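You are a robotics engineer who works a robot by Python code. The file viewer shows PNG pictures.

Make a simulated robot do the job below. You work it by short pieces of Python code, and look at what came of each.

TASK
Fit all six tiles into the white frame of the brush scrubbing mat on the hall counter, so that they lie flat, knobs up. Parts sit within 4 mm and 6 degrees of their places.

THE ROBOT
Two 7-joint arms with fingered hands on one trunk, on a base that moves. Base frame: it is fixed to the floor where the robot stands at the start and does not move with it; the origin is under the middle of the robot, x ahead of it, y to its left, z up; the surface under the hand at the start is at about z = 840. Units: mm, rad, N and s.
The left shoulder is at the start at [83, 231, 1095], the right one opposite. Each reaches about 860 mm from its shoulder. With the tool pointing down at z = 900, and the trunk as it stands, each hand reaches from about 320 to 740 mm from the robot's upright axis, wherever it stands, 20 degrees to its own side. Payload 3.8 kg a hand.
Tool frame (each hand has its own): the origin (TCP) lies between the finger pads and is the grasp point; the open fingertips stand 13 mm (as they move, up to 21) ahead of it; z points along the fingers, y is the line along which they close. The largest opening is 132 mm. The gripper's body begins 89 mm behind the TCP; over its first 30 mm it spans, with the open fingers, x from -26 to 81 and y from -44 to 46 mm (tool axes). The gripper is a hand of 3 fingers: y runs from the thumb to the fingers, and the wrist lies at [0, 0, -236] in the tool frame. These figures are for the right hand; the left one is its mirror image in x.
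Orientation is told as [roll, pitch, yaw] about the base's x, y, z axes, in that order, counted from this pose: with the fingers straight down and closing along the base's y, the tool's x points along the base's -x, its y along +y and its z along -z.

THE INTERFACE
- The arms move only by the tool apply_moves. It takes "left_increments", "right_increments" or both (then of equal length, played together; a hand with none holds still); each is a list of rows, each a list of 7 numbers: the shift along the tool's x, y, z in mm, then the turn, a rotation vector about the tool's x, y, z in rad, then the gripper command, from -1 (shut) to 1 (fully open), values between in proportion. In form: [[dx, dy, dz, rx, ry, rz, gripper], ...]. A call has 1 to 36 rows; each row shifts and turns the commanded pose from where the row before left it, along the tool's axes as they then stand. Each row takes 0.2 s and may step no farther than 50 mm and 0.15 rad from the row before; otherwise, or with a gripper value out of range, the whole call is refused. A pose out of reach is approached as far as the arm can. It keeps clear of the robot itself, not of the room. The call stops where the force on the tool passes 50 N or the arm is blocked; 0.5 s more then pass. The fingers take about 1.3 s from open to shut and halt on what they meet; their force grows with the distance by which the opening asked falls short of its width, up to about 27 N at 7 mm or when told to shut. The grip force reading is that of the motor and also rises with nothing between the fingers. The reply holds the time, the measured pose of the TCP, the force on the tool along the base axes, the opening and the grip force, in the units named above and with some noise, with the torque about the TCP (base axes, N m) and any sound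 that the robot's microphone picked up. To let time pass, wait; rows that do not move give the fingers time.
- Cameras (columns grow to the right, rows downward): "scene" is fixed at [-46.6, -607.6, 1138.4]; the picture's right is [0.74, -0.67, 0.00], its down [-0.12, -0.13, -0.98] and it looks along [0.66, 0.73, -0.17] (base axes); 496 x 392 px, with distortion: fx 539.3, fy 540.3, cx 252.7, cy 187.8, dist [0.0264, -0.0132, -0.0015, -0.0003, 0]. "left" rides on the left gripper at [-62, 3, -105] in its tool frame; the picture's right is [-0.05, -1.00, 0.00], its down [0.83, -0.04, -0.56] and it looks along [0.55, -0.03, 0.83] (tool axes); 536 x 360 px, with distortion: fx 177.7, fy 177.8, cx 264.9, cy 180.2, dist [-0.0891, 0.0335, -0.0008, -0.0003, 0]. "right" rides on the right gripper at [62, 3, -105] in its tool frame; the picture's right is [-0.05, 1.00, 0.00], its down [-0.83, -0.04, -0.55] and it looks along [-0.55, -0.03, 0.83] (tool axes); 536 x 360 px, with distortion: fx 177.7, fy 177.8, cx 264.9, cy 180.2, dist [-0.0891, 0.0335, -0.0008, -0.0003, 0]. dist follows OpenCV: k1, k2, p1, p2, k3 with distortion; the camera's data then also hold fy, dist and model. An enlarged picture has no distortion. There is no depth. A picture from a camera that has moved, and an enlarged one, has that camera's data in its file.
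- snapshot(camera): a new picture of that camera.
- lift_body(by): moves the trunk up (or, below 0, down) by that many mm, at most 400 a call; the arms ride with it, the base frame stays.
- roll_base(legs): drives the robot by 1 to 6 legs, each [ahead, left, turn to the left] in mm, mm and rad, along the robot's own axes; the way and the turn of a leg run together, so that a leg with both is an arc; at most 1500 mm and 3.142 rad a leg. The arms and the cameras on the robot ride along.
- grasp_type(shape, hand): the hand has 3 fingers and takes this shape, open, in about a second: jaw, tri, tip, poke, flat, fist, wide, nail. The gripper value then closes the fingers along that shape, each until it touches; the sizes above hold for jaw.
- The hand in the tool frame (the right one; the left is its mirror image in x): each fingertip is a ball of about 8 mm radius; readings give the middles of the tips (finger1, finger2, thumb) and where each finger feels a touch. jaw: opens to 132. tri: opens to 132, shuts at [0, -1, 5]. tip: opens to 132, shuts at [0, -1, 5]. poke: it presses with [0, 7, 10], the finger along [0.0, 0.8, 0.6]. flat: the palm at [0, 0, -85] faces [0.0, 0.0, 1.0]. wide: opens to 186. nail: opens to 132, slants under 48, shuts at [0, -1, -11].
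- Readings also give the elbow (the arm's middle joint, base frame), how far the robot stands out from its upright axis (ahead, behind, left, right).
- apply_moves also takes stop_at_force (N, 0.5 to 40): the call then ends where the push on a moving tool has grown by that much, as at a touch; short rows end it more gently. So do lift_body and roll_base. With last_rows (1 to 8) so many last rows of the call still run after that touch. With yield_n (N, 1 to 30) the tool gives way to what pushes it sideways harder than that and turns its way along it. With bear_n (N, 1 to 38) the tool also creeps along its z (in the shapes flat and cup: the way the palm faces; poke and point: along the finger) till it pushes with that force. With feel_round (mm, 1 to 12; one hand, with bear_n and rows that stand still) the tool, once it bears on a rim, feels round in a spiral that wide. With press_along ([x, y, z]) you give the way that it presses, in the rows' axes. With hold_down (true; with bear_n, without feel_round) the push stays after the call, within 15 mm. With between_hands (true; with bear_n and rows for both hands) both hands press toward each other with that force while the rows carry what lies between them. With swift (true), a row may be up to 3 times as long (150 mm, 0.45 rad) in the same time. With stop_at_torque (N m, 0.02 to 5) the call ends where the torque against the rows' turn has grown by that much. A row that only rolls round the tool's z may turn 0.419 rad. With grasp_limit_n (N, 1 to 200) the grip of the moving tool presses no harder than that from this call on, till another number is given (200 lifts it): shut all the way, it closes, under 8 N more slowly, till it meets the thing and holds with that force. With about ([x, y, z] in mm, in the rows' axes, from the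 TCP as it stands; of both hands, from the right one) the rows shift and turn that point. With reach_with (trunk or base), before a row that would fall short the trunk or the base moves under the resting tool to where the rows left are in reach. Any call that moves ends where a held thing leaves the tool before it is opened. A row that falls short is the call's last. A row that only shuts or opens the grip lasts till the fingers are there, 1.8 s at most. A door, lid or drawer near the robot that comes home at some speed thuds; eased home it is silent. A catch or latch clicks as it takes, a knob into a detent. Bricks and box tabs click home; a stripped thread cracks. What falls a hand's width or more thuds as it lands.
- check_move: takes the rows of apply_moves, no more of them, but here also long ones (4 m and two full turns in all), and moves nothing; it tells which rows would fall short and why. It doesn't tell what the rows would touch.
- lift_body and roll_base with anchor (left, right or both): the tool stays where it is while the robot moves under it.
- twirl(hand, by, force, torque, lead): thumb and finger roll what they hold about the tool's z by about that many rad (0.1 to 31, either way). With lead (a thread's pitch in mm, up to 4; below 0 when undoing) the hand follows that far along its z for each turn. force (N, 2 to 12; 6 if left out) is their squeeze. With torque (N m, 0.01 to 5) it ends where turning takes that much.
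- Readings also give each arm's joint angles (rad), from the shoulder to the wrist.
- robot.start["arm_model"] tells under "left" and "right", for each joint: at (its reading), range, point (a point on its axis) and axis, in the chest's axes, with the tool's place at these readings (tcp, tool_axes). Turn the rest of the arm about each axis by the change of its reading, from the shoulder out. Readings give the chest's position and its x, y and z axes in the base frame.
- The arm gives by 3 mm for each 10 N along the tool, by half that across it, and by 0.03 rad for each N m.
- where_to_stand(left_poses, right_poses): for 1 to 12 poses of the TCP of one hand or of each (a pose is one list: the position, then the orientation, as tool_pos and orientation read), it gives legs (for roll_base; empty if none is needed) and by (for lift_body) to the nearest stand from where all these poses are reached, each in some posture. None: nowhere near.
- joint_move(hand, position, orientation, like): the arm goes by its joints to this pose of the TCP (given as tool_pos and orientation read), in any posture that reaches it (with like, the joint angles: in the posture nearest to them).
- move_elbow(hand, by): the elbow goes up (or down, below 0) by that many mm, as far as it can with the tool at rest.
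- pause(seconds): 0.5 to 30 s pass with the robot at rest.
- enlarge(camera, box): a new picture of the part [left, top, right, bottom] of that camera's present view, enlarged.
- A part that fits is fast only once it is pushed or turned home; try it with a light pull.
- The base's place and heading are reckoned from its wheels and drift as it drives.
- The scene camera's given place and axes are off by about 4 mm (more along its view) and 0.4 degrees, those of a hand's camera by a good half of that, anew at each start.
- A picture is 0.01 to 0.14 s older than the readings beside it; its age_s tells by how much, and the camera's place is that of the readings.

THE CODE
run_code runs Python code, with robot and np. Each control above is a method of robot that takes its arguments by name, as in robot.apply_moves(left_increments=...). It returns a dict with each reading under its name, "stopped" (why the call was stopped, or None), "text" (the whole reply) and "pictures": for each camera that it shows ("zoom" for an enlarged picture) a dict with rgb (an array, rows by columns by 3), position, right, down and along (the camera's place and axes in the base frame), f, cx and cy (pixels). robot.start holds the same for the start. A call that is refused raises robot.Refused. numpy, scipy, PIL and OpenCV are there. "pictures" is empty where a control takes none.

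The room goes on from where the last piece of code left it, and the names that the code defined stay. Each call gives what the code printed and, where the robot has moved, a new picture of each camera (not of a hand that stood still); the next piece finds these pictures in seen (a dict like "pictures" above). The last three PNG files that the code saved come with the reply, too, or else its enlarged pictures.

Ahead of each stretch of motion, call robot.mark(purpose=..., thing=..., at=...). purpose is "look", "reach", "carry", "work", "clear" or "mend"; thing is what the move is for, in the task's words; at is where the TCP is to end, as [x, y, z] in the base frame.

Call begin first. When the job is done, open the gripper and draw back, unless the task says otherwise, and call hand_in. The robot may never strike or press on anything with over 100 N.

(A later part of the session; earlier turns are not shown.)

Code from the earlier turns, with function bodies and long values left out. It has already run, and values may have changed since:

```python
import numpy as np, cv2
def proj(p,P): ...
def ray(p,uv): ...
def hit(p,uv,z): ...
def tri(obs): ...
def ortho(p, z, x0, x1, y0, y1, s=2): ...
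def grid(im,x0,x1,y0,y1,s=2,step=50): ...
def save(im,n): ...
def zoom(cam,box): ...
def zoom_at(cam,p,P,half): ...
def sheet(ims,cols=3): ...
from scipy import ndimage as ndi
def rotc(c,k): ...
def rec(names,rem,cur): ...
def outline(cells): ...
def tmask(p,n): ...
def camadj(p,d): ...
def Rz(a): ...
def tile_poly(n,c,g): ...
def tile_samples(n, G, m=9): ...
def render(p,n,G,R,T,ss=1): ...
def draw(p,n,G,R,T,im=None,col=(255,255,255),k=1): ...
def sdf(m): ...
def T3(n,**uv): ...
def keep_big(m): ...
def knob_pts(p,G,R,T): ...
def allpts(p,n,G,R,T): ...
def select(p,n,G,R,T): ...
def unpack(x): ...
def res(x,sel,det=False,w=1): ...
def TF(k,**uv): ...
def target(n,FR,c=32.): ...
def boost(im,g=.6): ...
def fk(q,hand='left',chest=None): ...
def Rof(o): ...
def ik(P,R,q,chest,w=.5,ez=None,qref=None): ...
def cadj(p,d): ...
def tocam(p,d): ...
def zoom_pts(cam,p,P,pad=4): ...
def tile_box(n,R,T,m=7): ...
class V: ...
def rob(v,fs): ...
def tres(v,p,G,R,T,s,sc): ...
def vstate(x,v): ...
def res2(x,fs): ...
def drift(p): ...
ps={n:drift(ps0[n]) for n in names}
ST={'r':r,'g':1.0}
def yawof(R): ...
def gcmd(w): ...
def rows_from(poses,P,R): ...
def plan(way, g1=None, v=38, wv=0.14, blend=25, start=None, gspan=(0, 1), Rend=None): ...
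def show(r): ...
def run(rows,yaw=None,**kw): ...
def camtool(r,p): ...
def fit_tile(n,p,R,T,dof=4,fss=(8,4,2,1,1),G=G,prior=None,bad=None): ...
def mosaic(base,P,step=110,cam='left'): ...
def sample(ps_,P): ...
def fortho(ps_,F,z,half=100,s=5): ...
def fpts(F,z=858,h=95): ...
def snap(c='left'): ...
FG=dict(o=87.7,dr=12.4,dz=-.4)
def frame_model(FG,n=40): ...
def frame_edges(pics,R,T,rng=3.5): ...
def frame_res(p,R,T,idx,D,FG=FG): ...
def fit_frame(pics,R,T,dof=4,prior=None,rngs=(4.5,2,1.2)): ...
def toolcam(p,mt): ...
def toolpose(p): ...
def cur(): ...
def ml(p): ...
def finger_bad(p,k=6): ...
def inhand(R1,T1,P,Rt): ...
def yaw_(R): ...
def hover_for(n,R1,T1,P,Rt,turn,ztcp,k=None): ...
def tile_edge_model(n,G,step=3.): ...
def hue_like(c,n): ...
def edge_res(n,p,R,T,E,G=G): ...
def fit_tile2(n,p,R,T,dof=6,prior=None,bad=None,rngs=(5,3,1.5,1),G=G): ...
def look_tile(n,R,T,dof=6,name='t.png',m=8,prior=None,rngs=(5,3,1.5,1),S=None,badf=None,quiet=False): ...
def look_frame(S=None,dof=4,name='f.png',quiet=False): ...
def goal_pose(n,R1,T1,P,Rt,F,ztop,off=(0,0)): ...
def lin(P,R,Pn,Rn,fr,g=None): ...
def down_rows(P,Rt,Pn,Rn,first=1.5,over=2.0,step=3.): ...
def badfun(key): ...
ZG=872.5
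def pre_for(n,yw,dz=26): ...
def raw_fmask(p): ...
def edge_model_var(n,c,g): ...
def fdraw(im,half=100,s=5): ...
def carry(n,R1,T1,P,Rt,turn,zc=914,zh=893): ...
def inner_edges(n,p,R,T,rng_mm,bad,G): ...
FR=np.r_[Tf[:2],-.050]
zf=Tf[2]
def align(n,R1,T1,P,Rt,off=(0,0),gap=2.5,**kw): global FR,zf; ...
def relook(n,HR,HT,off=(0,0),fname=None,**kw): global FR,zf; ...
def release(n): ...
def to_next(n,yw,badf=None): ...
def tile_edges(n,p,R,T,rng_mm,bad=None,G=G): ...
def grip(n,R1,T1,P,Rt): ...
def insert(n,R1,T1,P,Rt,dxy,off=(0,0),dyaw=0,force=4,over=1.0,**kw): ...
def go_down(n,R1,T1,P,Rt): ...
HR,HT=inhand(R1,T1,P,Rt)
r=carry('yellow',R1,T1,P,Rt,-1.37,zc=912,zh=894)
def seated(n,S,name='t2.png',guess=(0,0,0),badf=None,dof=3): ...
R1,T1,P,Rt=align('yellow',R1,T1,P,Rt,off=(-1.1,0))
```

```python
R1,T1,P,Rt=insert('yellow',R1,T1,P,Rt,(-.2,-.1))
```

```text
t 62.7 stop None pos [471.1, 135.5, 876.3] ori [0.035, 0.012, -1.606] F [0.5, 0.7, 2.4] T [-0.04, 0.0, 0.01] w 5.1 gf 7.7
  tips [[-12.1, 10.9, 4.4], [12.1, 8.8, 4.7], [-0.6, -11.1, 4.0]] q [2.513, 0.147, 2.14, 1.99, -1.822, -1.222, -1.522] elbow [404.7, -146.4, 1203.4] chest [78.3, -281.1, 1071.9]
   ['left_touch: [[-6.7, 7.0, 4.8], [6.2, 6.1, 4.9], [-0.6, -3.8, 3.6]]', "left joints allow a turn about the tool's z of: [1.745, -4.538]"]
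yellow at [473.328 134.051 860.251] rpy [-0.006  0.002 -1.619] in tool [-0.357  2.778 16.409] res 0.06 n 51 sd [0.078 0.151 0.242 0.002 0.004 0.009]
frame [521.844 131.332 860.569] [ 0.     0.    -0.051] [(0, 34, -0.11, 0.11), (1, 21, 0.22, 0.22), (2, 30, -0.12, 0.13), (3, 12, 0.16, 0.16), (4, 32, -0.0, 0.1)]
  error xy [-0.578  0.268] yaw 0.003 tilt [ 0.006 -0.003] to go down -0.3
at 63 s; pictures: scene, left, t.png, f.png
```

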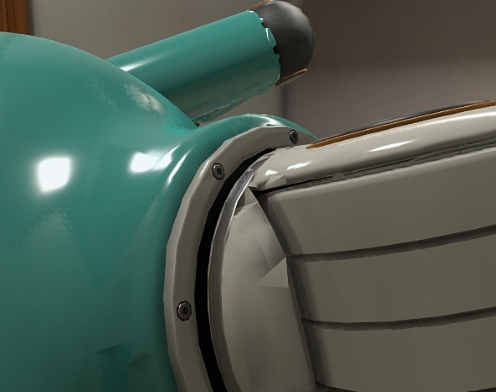

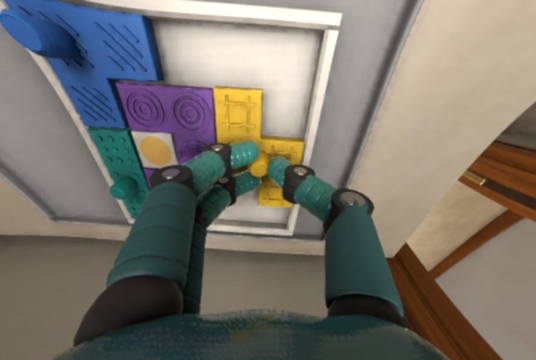

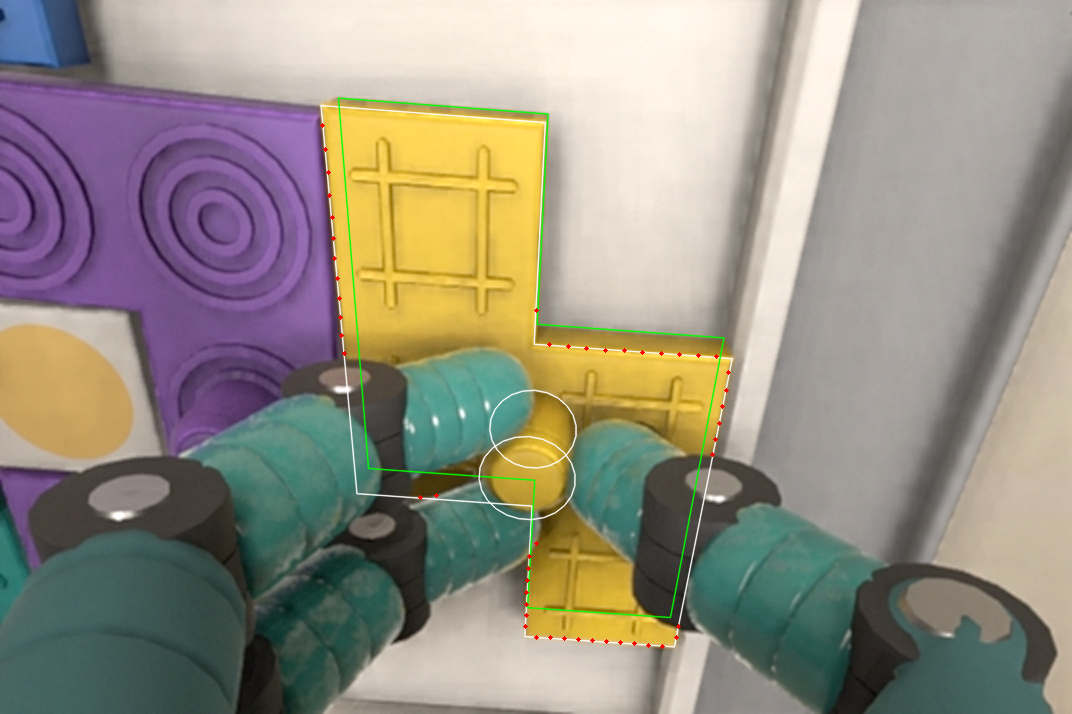

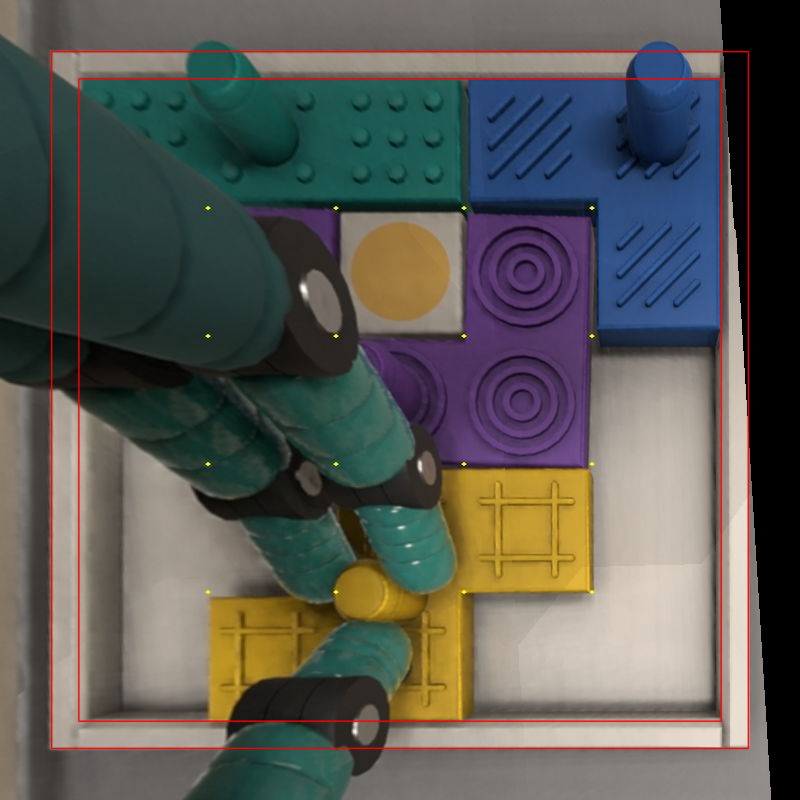

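```python
r=release('yellow')
ps['pink'][:2]+=[-3,.5]
o=to_next('pink',-1.7)
if o: R1,T1,P,Rt=o
```

```text
t 63.8 stop None pos [471.2, 135.4, 874.9] ori [0.03, 0.011, -1.608] F [0.8, -0.5, 0.3] T [-0.03, 0.02, -0.03] w 14.7 gf 0.0
  tips [[-11.9, 15.7, 4.7], [11.9, 14.8, 5.6], [0.0, -16.6, 3.9]] q [2.513, 0.147, 2.142, 1.99, -1.82, -1.222, -1.522] elbow [404.7, -146.4, 1203.4] chest [78.2, -281.0, 1071.9]
   ['left_mean force: [0.6, 0.18, 1.42]', 'left_touch: [-, -, [-4.3, -17.7, 14.6]]', "left joints allow a turn about the tool's z of: [1.745, -4.538]"]
t 66.7 stop None pos [574.5, -81.1, 899.7] ori [0.003, 0.007, -1.692] F [-0.5, 0.5, -0.4] T [0.03, 0.03, 0.0] w 28.1 gf 0.0
  tips [[-12.0, 22.4, 5.7], [12.0, 21.5, 4.4], [-0.1, -23.1, 4.1]] q [2.557, -0.312, 2.18, 1.693, -1.789, -1.447, -0.913] elbow [343.7, -272.8, 1162.5] chest [76.7, -281.5, 1075.6]
   ["left joints allow a turn about the tool's z of: [2.094, -3.84]"]
pink at [575.956 -82.231 856.105] rpy [ 0.    0.   -0.15] in tool [-1.142  1.964 43.185] res 0.10 n 105 sd [0.038 0.086 0.16  0.001]
at 67 s; pictures: scene, left, t.png
```

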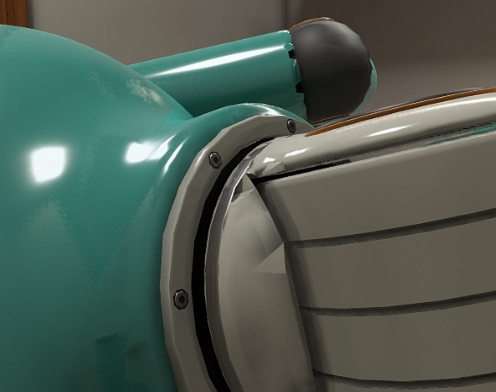

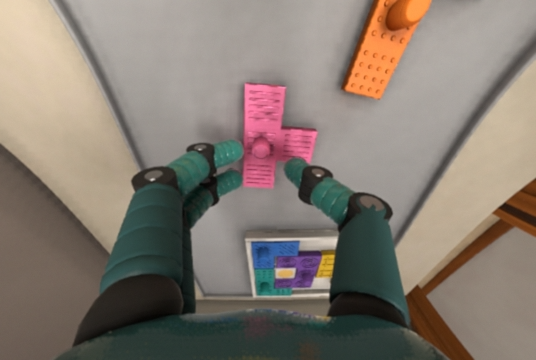

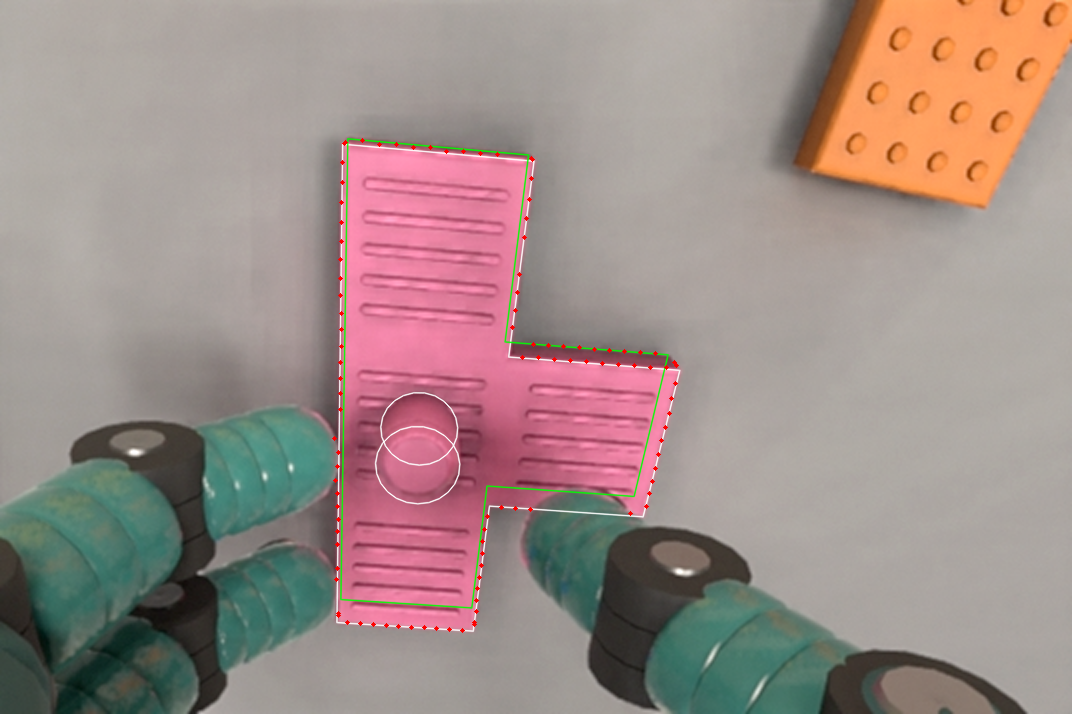

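```python
KN=np.array([0.2,2.,16.8])
r=go_down('pink',R1,T1,P,Rt)
R1,T1,P,Rt=look_tile('pink',R1,T1,4,rngs=(3,1.5,1)); print(P)
```

```text
t 67.8 stop None pos [573.0, -83.1, 873.2] ori [-0.002, -0.006, -1.703] F [0.2, 0.0, 0.4] T [0.02, 0.0, 0.02] w 28.1 gf 0.1
  tips [[-12.0, 22.4, 5.7], [12.0, 21.5, 4.4], [-0.1, -23.1, 4.1]] q [2.513, -0.321, 2.197, 1.698, -1.749, -1.421, -0.932] elbow [346.9, -274.8, 1147.6] chest [76.6, -281.6, 1075.6]
   ["left joints allow a turn about the tool's z of: [2.094, -3.84]"]
pink at [575.965 -83.307 856.254] rpy [ 0.     0.    -0.147] in tool [ 0.901  3.096 16.982] res 0.07 n 95 sd [0.04  0.079 0.137 0.001]
[572.848 -83.675 873.253]
at 68 s; pictures: scene, left, t.png
```

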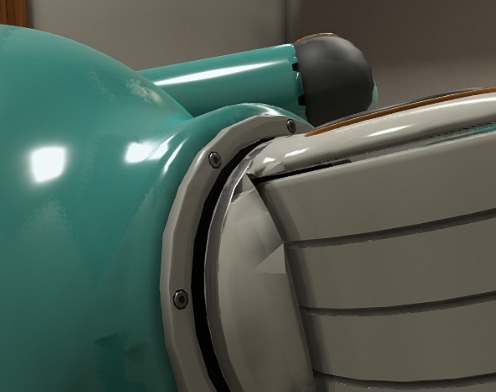

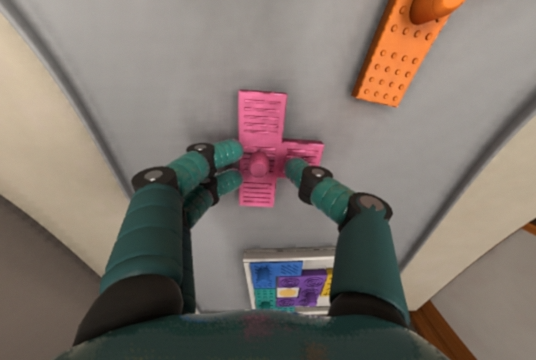

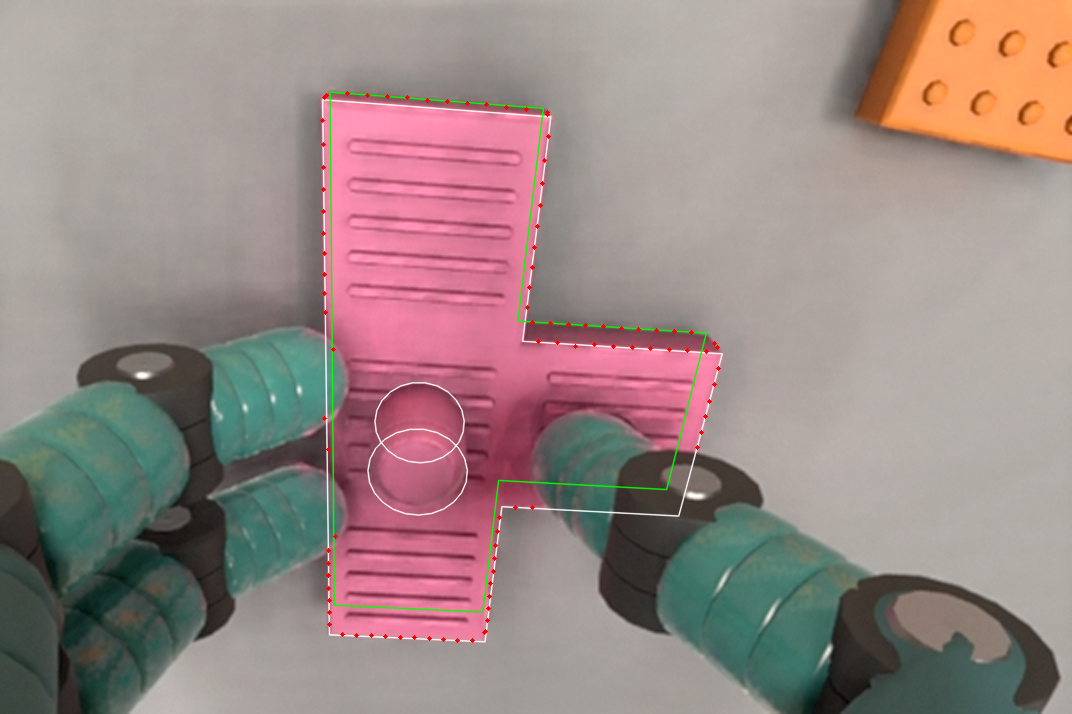

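```python
KN=np.array([0.2,2.2,16.8])
R1,T1,P,Rt=grip('pink',R1,T1,P,Rt)
```

```text
fine [0.701 0.896 0.   ]
t 69.7 stop None pos [573.9, -82.6, 872.4] ori [0.0, -0.006, -1.703] F [0.6, 0.2, -0.5] T [0.0, -0.01, -0.01] w 6.6 gf 6.3
  tips [[-12.4, 9.2, 5.1], [12.1, 9.1, 4.0], [0.5, -12.7, 3.6]] q [2.513, -0.319, 2.197, 1.696, -1.749, -1.419, -0.934] elbow [348.1, -273.9, 1150.8] chest [76.6, -281.6, 1075.6]
   ['left_touch: [[-6.6, 5.4, 5.6], [6.5, 6.2, 4.7], [-0.1, -5.7, 4.2]]', "left joints allow a turn about the tool's z of: [2.094, -3.84]"]
pink at [574.054 -82.365 856.59 ] rpy [ 0.003  0.015 -0.175] in tool [-0.012  1.4   16.469] res 0.05 n 61 sd [0.052 0.147 0.287 0.002 0.006 0.007]
at 70 s; pictures: scene, left, t.png
```

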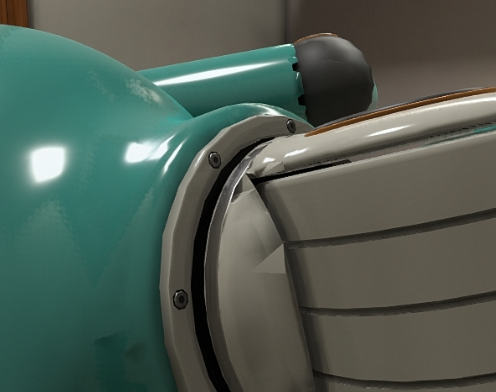

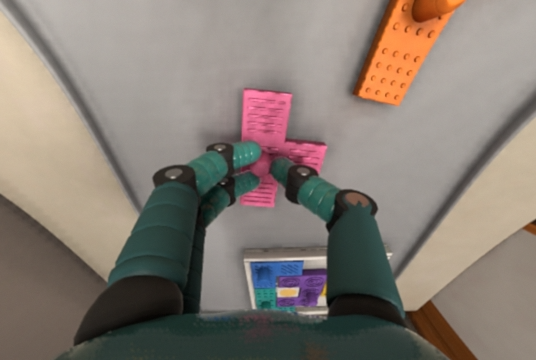

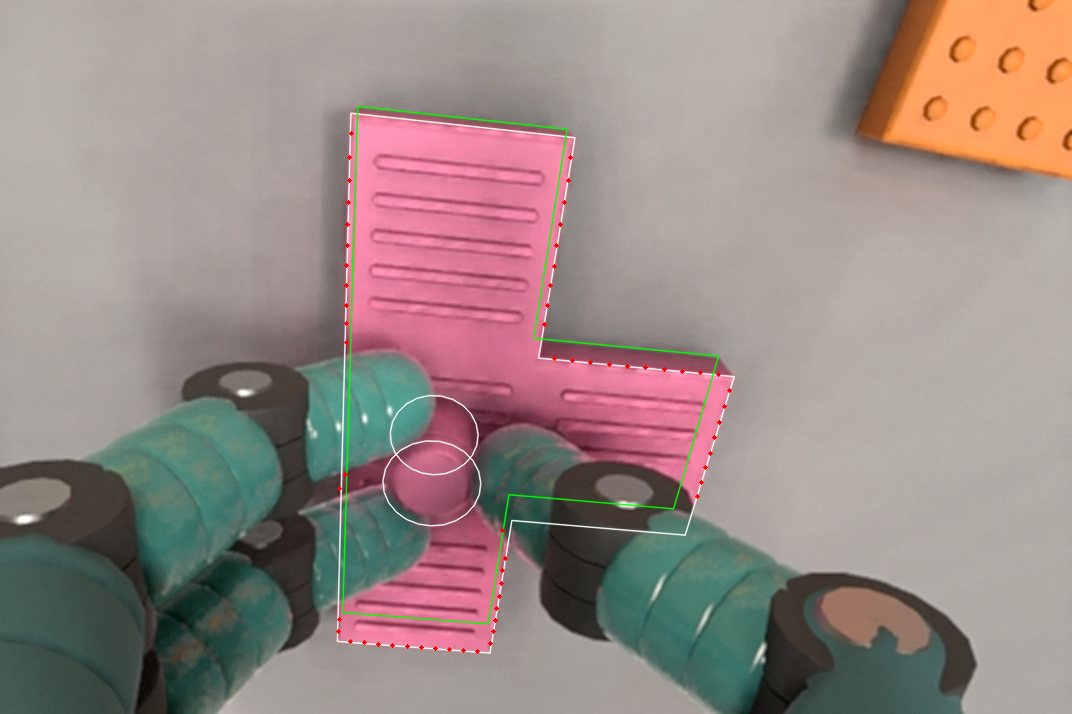

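```python
HR,HT=inhand(R1,T1,P,Rt)
r=carry('pink',R1,T1,P,Rt,1.67,zc=914,zh=894)
if r: R1,T1,P,Rt=relook('pink',HR,HT,fname='f.png',rngs=(5,3,1.5,1),prior=[5,5,3,.2,.1,.1])
```

```text
hover [493.131 195.483 894.     -0.008]
t 73.6 stop None pos [493.1, 197.1, 893.5] ori [-0.001, 0.0, -0.004] F [0.1, -0.3, -1.1] T [0.02, 0.01, 0.01] w 6.0 gf 7.5
  tips [[-12.2, 8.9, 5.3], [12.1, 9.1, 4.0], [-0.2, -11.6, 3.4]] q [2.302, 0.258, 1.937, 1.737, -1.78, -1.456, 0.096] elbow [436.6, -96.6, 1157.8] chest [76.7, -281.6, 1075.5]
   ['left_touch: [[-7.3, 5.9, 4.8], [5.8, 6.3, 5.6], [0.0, -4.7, 3.3]]', "left joints allow a turn about the tool's z of: [3.491, -2.793]"]
pink at [492.306 196.542 876.996] rpy [0.012 0.052 1.505] in tool [ 0.436  1.5   16.627] res 0.06 n 86 sd [0.084 0.053 0.259 0.002 0.008 0.006]
frame [522.041 131.105 861.787] [ 0.     0.    -0.051] [(2, 9, -0.37, 0.37), (3, 36, 0.07, 0.07), (4, 32, 0.05, 0.08)]
  error xy [-1.036 -0.11 ] yaw -0.015 tilt [0.016 0.051] to go down 15.2
at 74 s; pictures: scene, left, t.png, f.png
```

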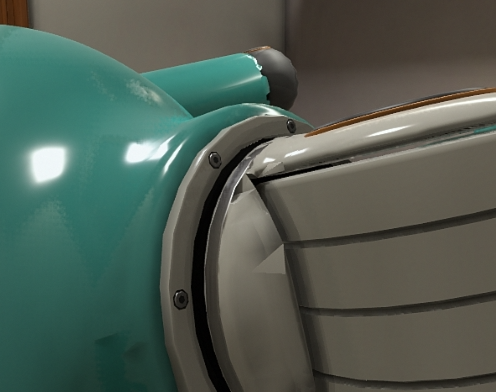

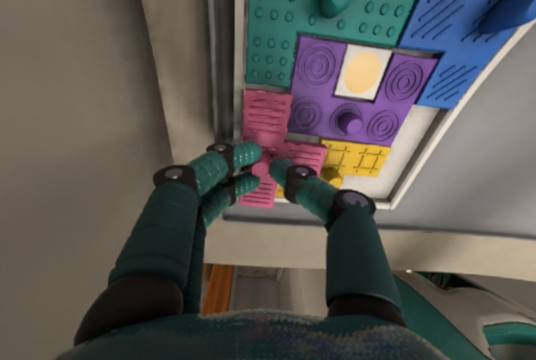

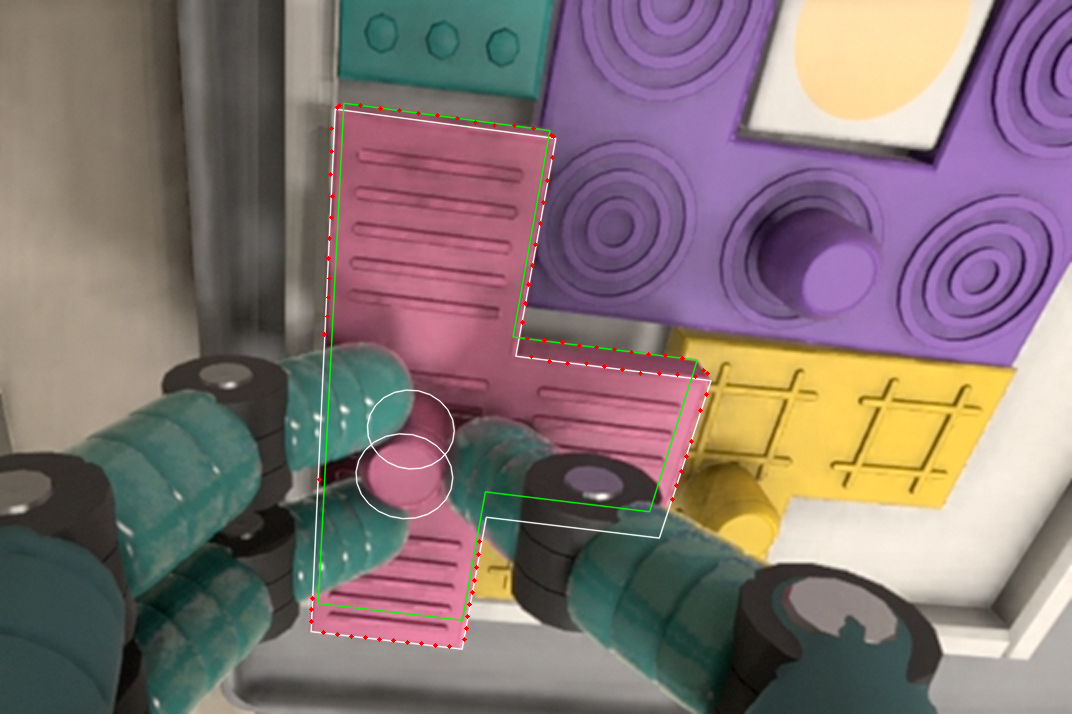

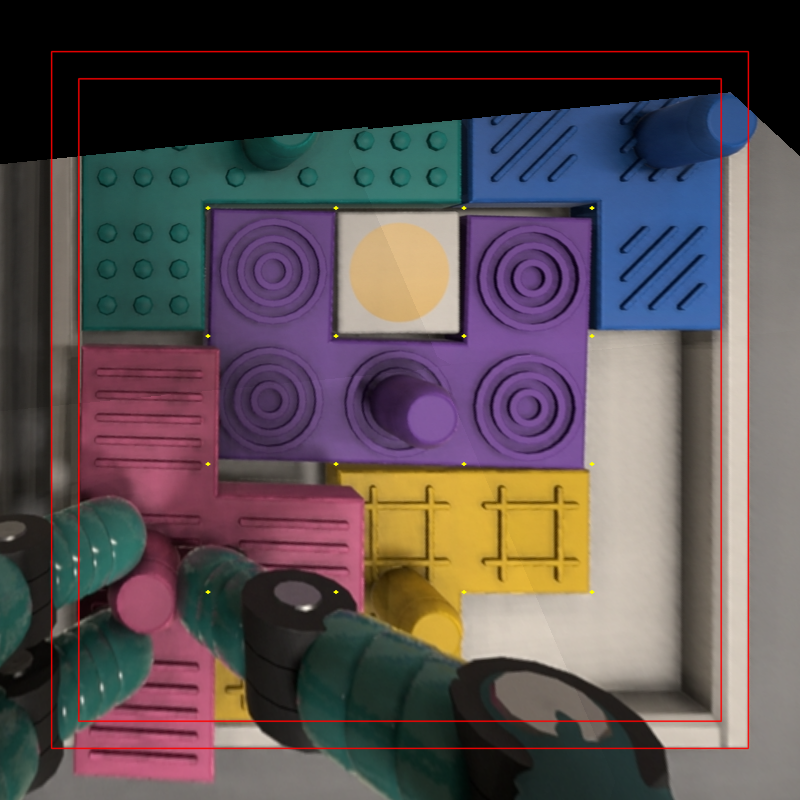

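```python
def frame_edges(pics,R,T,rng=3.5):
    P,N,ty=frame_model(FG); d=np.arange(-rng-1.5,rng+1.5,.1); Tn=np.c_[-N[:,1],N[:,0],N[:,2]]
    acc=0;okk=True
    for w in(-.7,0,.7):
        X=(P[:,None]+N[:,None]*d[None,:,None]+(Tn*w*(ty<4)[:,None])[:,None]).reshape(-1,3)@R.T+T
        c,ok=sample(pics,X); acc=acc+c.reshape(len(P),-1,3)/3; okk=okk&ok.reshape(len(P),-1)
    c=acc; I=c.mean(2); sat=(c.max(2)-c.min(2))/(c.max(2)+5)
    f=np.where((ty==4)[:,None],(c[...,0]-c[...,2]),I)
    g=-ndi.gaussian_filter1d(f,2.5,axis=1,order=1); g[:,:15]=0; g[:,-15:]=0
    out=[]
    for i in range(len(P)):
        j=int(np.argmax(g[i]))
        if j<=15 or j>=len(d)-16 or not okk[i,j-12:j+12].all(): continue
        if ty[i]<4:
            if g[i,j]<1.3 or sat[i,j-14:j-4].max()>.27 or sat[i,j+5:j+12].max()>.3 or I[i,j-12:j-5].mean()<62 or I[i,j+6:j+12].mean()<22: continue
        else:
            if g[i,j]<3 or sat[i,j+7:j+13].max()>.27 or I[i,j+7:j+13].mean()<100 or not(c[i,j-10,0]>c[i,j-10,1]>c[i,j-10,2]): continue
        dj=.5*(g[i,j-1]-g[i,j+1])/(g[i,j-1]-2*g[i,j]+g[i,j+1]-1e-9)
        X=R@(P[i]+N[i]*(d[j]+.1*dj))+T; p=pics[0]
        out.append((i,np.c_[p['right'],p['down'],p['along']].T@(X-p['position'])))
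    return np.array([o[0] for o in out],int),np.array([o[1] for o in out])
Rf,Tf=look_frame(ST['S'],6,None)
Rf,Tf=look_frame(ST['S'],4,None); FR=np.r_[Tf[:2],yaw_(Rf)]; zf=Tf[2]
save(fdraw(boost(fortho(ST['M'],FR,zf,half=90,s=6),.8),half=90,s=6),'f.png')
for n_,g_ in (('purple',(-.5,.6,-.02)),('teal',(.8,0,0)),('yellow',(-.6,.3,0))): seated(n_,ST['S'],name=None,guess=g_)
_=goal_pose('pink',R1,T1,P,Rt,FR,zf)
```

```text
frame [521.984 131.27  861.779] [-0.003 -0.004 -0.049] [(1, 22, 0.03, 0.03), (2, 9, -0.17, 0.17), (3, 36, 0.0, 0.03), (4, 32, 0.06, 0.06)]
frame [522.056 131.245 861.927] [ 0.     0.    -0.051] [(1, 23, 0.04, 0.05), (2, 9, -0.48, 0.48), (3, 36, 0.04, 0.06), (4, 32, 0.08, 0.08)]
purple offset in frame [-0.76   0.878  0.005] yaw -0.030 n 78 res 0.14
teal offset in frame [ 0.738  0.013 -0.007] yaw 0.001 n 44 res 0.05
yellow offset in frame [-0.837 -0.024  0.   ] yaw -0.002 n 20 res 0.01
  error xy [-1.054 -0.251] yaw -0.015 tilt [0.016 0.051] to go down 15.1
at 74 s; pictures: f.png
```

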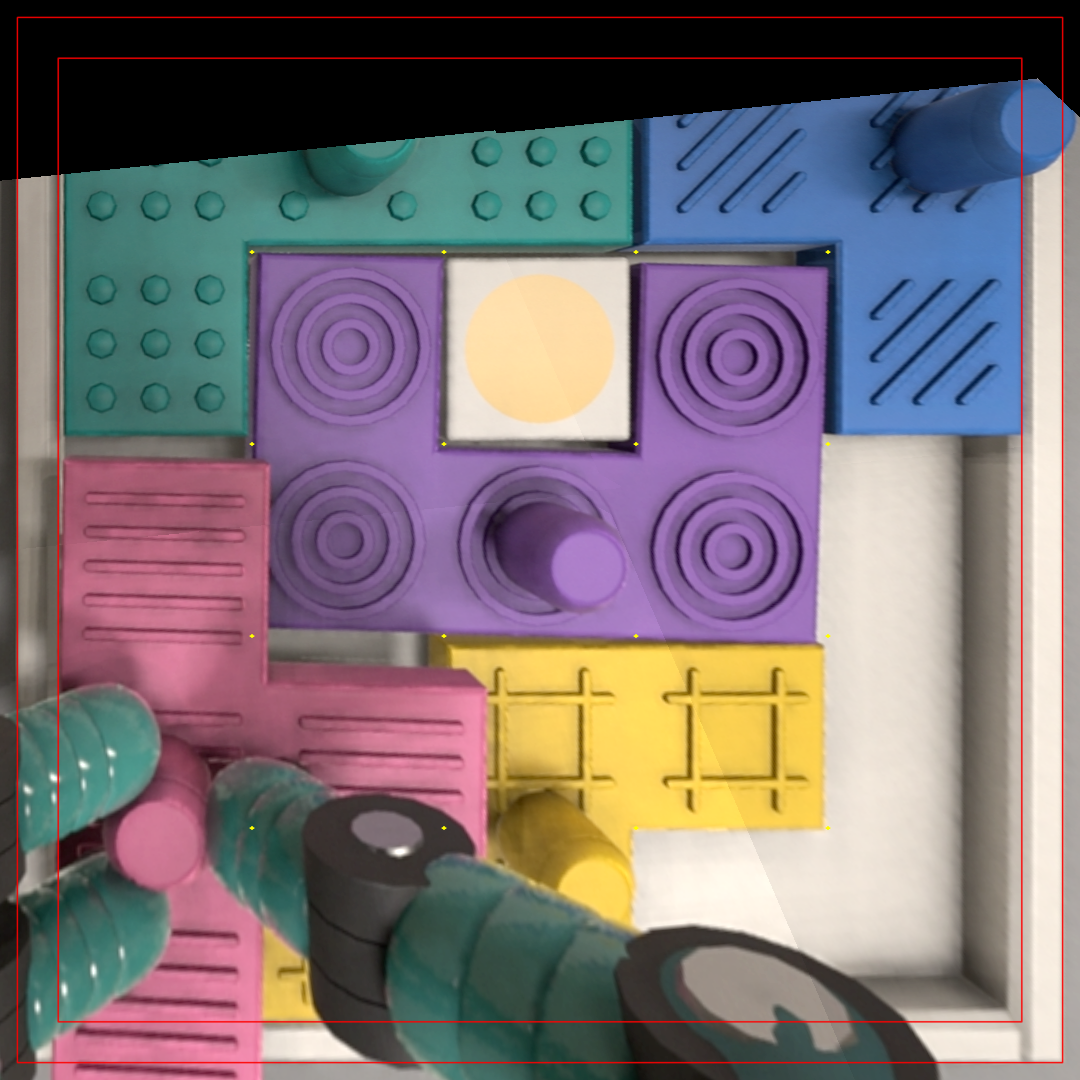

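```python
R1,T1,P,Rt=align('pink',R1,T1,P,Rt,off=(-.2,.85))
```

```text
error xy [-0.898 -1.11 ] yaw -0.015 tilt [0.016 0.051] to go down 3.4
t 74.5 stop None pos [493.6, 196.4, 889.7] ori [0.047, -0.02, 0.014] F [-0.1, -0.6, -0.1] T [0.0, 0.02, 0.0] w 6.0 gf 8.0
  tips [[-12.2, 8.9, 5.3], [12.1, 9.1, 4.0], [-0.2, -11.6, 3.4]] q [2.295, 0.216, 1.932, 1.782, -1.744, -1.41, 0.101] elbow [434.1, -110.0, 1153.4] chest [76.7, -281.5, 1075.5]
   ['left_touch: [[-7.1, 6.1, 4.9], [6.2, 6.4, 4.8], [0.2, -5.8, 3.9]]', "left joints allow a turn about the tool's z of: [3.491, -2.793]"]
pink at [493.703 199.205 872.345] rpy [ 0.006 -0.     1.523] in tool [ 0.511  1.42  17.094] res 0.07 n 87 sd [0.087 0.054 0.235 0.001 0.007 0.005]
frame [522.647 132.729 861.11 ] [ 0.     0.    -0.049] [(1, 24, 0.02, 0.04), (2, 15, -0.25, 0.25), (3, 36, 0.04, 0.04), (4, 32, 0.07, 0.08)]
  error xy [0.036 0.124] yaw 0.001 tilt [ 0.006 -0.001] to go down 11.2
at 74 s; pictures: scene, left, t.png
```

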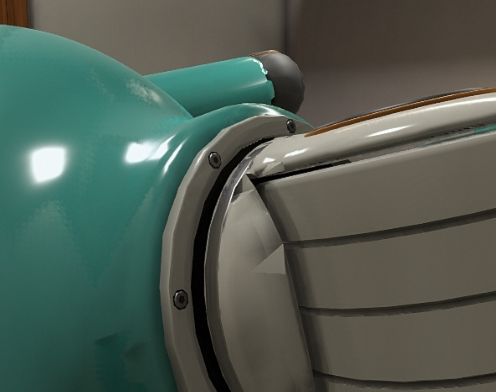

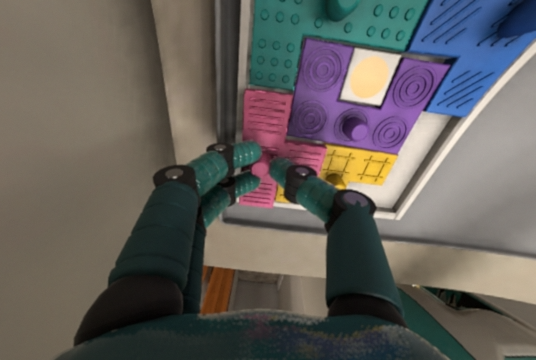

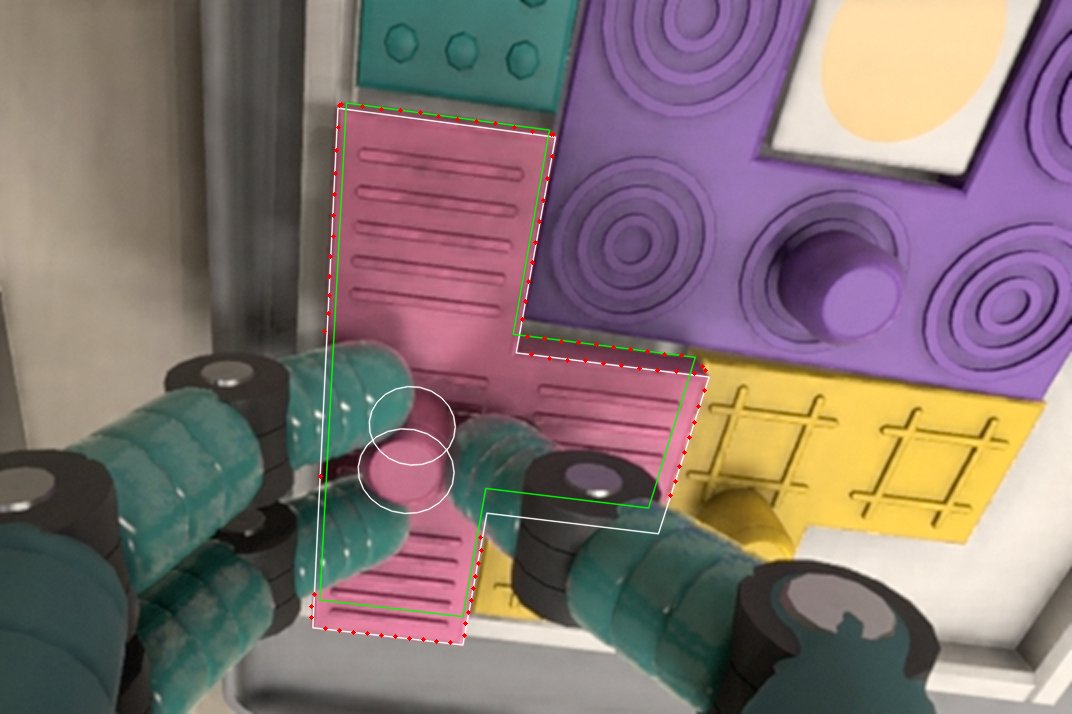

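```python
R1,T1,P,Rt=insert('pink',R1,T1,P,Rt,(0,0))
```

```text
t 75.8 stop None pos [494.7, 195.8, 877.5] ori [0.049, -0.022, 0.011] F [0.0, 0.3, 0.8] T [0.01, -0.04, 0.0] w 6.1 gf 8.1
  tips [[-12.2, 8.9, 5.3], [12.1, 9.1, 4.0], [-0.2, -11.6, 3.4]] q [2.276, 0.213, 1.948, 1.787, -1.721, -1.396, 0.094] elbow [436.2, -111.7, 1146.5] chest [76.6, -281.6, 1075.5]
   ['left_touch: [[-6.8, 5.7, 5.3], [5.9, 6.3, 4.7], [0.0, -5.6, 4.2]]', "left joints allow a turn about the tool's z of: [3.491, -2.793]"]
pink at [492.715 199.105 858.969] rpy [0.002 0.014 1.517] in tool [ 0.918  1.302 17.351] res 0.10 n 56 sd [0.163 0.057 0.275 0.002 0.008 0.005]
frame [521.983 132.954 860.18 ] [ 0.     0.    -0.051] [(1, 18, 0.06, 0.06), (2, 26, -0.15, 0.15), (3, 31, 0.08, 0.08), (4, 32, 0.09, 0.15)]
  error xy [-0.578  0.601] yaw -0.002 tilt [0.003 0.014] to go down -1.2
at 76 s; pictures: scene, left, t.png, f.png
```

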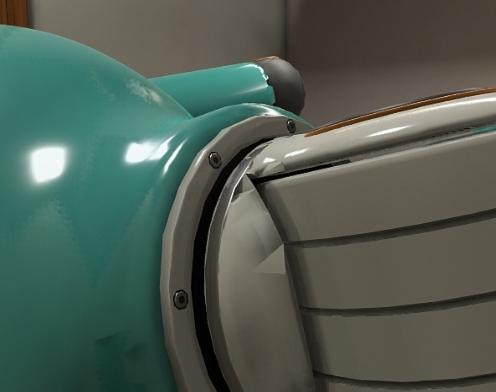

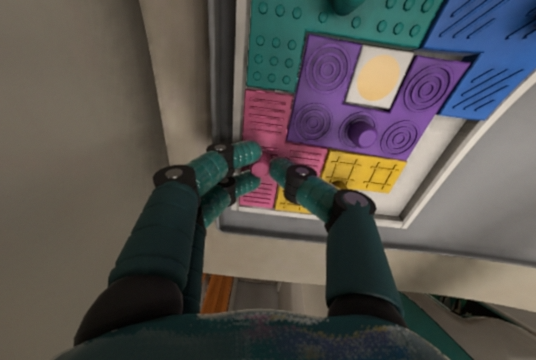

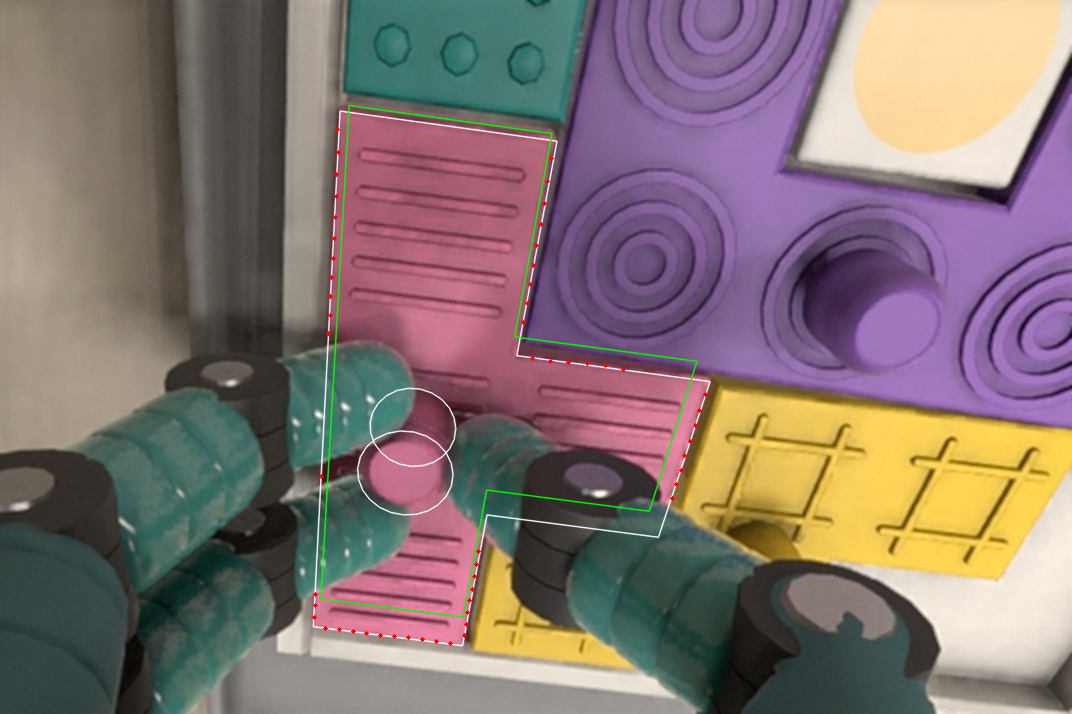

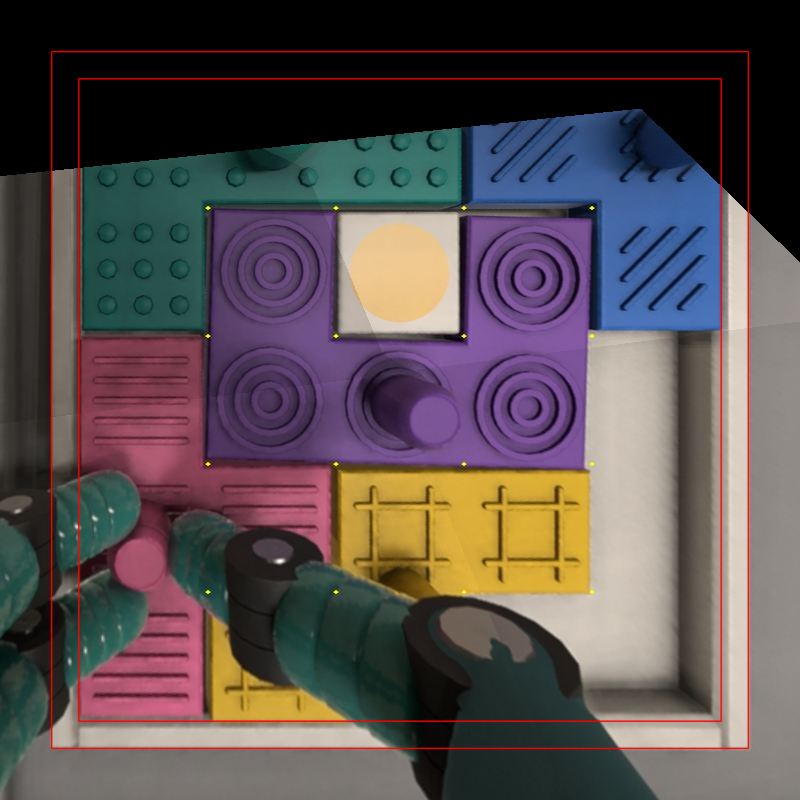

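```python
r=release('pink')
ps['orange'][:2]+=[-3,.5]
P,Rt=cur()
for yw in (1.3,-.25):
    h=pre_for('orange',yw)
    rows,y=plan([[P[0],P[1],914,ST['yaw']],[h[0],h[1],912,yw],h,[h[0],h[1],871,yw]],g1=gcmd(28),v=28,blend=18,gspan=(.15,.6),start=(P,Rt))
    print(yw,len(rows),robot.check_move(left_increments=rows)['text'])
```

```text
t 77.1 stop None pos [494.6, 195.8, 877.5] ori [0.05, -0.022, 0.014] F [0.4, 0.7, 0.8] T [-0.03, -0.01, 0.0] w 14.9 gf 0.1
  tips [[-11.8, 15.4, 6.0], [11.9, 16.2, 5.0], [-0.9, -15.8, 4.0]] q [2.276, 0.213, 1.948, 1.787, -1.721, -1.398, 0.094] elbow [436.2, -111.7, 1146.5] chest [76.6, -281.6, 1075.5]
   ['left_mean force: [-0.08, -0.19, -0.07]', "left joints allow a turn about the tool's z of: [3.491, -2.793]"]
1.3 18 left hand would fall short: row 15, 16, 17 (row 15: joint 1, 2, 3 at its end (1 is at the shoulder); short by 25.0 mm and 0.087 rad; another posture of the arm reaches the last pose; with reach_with the robot looks for a place from which the rows are in reach)
left fingertips at the last pose, as now bent (base frame): [[471.0, -150.0, 865.0], [465.0, -173.0, 866.0], [499.0, -170.0, 867.0]]
-0.25 18 left hand would fall short: row 15, 16, 17 (row 15: joint 1, 2, 3 at its end (1 is at the shoulder); short by 28.0 mm and 0.017 rad; another posture of the arm reaches the last pose; with reach_with the robot looks for a place from which the rows are in reach)
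left fingertips at the last pose, as now bent (base frame): [[497.0, -155.0, 865.0], [473.0, -149.0, 866.0], [477.0, -183.0, 867.0]]
at 77 s; pictures: scene, left
```

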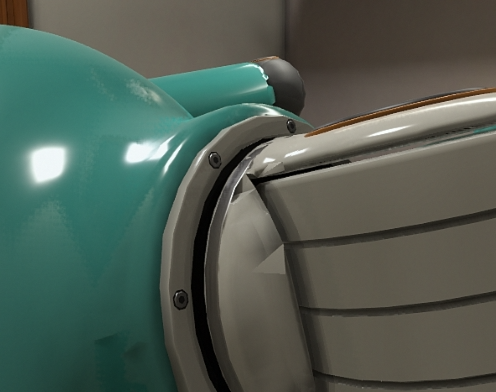

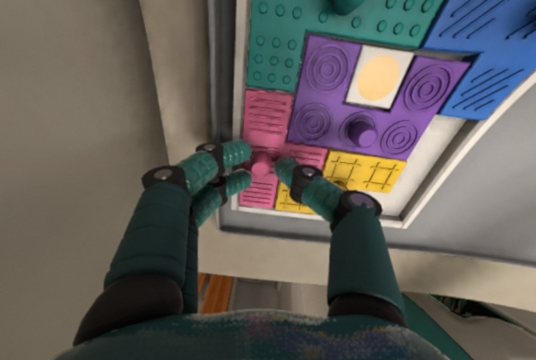

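```python
qn=np.array(r['left_joint angles']); chn=(np.array([77.,-281.5,1074.]),r['chest axes'])
print(fk(qn,'left',chn)[0])
for d in ([0,0],[-50,0],[-70,0],[-90,0],[-110,0],[-60,-25],[-80,-20]):
    ch=(chn[0]+[*d,0],chn[1]); q=qn.copy(); W=[np.r_[494+d[0],197+d[1],912,0],np.r_[481,-165,905,1.3],np.r_[481,-165,871,1.3],np.r_[481,-165,912,1.3],np.r_[487,70,912,-.07],np.r_[487,70,876,-.07]]
    out=[]
    for a,b in zip(W,W[1:]):
        for s in np.linspace(0,1,6)[1:]:
            w=a+(b-a)*s; q,e,el=ik(w[:3],Rof([0,0,w[3]]),q,ch)
        out.append((round(e,1),q[[0,1,2,6]].round(2).tolist()))
    print(d,out[1],out[-1])
```

```text
[494.177 195.639 876.656]
[0, 0] (np.float64(32.6), [2.85, -0.4, 2.57, 2.12]) (np.float64(0.0), [2.79, 0.24, 2.52, 0.36])
[-50, 0] (np.float64(4.8), [2.81, -0.4, 2.57, 2.24]) (np.float64(0.0), [2.73, 0.27, 2.55, 0.51])
[-70, 0] (np.float64(0.0), [2.75, -0.4, 2.51, 2.27]) (np.float64(0.0), [2.67, 0.24, 2.5, 0.53])
[-90, 0] (np.float64(0.0), [2.67, -0.4, 2.42, 2.29]) (np.float64(0.0), [2.59, 0.2, 2.42, 0.54])
[-110, 0] (np.float64(0.0), [2.58, -0.4, 2.3, 2.32]) (np.float64(0.0), [2.5, 0.15, 2.31, 0.55])
[-60, -25] (np.float64(0.0), [2.73, -0.4, 2.47, 2.18]) (np.float64(0.0), [2.64, 0.26, 2.44, 0.45])
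[-80, -20] (np.float64(0.0), [2.67, -0.4, 2.39, 2.22]) (np.float64(0.0), [2.58, 0.22, 2.39, 0.47])
at 77 s; pictures: none, as the robot has not moved
```

```python
P,Rt=cur(); h=pre_for('orange',1.3)
rows,y=plan([[P[0],P[1],916,ST['yaw']],[h[0]+85,h[1],914,1.3]],g1=gcmd(28),v=32,blend=18,gspan=(.15,.6),start=(P,Rt))
c=robot.check_move(left_increments=rows); print(len(rows),c['text'])
if c['text'].startswith('every row'):
    robot.mark(purpose='reach',thing='orange tile',at=[float(h[0]),float(h[1]),ZG])
    r=run(rows,y)
    if r['stopped'] is None:
        r=robot.roll_base(legs=[[-85,0,0]]); ST['r']=r; show(r); print(r['robot x, y, heading'])
        ST['S']=snap()
        R1,T1,P,Rt=look_tile('orange',Rz(ps['orange'][2]),np.r_[ps['orange'][:2],855.7],4,S=ST['S'],m=16,rngs=(7,4,2,1))
```

```text
15 every row is in reach
left fingertips at the last pose, as now bent (base frame): [[556.0, -150.0, 908.0], [550.0, -173.0, 909.0], [584.0, -170.0, 910.0]]
t 80.6 stop None pos [568.2, -164.8, 913.9] ori [0.003, -0.004, 1.301] F [0.3, 0.2, -0.3] T [0.01, 0.04, 0.03] w 27.8 gf 0.1
  tips [[-11.1, 22.3, 5.3], [11.6, 22.2, 5.6], [-0.5, -23.2, 4.3]] q [2.695, -0.415, 2.314, 1.628, -1.834, -1.456, 2.304] elbow [307.9, -302.5, 1176.8] chest [76.7, -280.9, 1074.3]
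   ["left joints allow a turn about the tool's z of: [5.236, -0.698]"]
t 82.0 stop None pos [484.2, -165.3, 914.7] ori [0.001, -0.004, 1.3] F [-0.3, -0.2, 0.2] T [0.0, -0.02, -0.01] w 27.8 gf 0.1
  tips [[-11.1, 22.3, 5.3], [11.6, 22.2, 5.6], [-0.5, -23.2, 4.3]] q [2.695, -0.417, 2.314, 1.63, -1.834, -1.456, 2.3] elbow [220.9, -302.7, 1177.3] chest [-7.9, -281.9, 1074.8]
[-50.1, -283.5, -0.003]
orange at [ 480.273 -166.485  854.524] rpy [ 0.     0.    -0.253] in tool [ 1.151  2.374 60.128] res 0.06 n 77 sd [0.044 0.103 0.204 0.001]
at 82 s; pictures: scene, right, left, t.png
```

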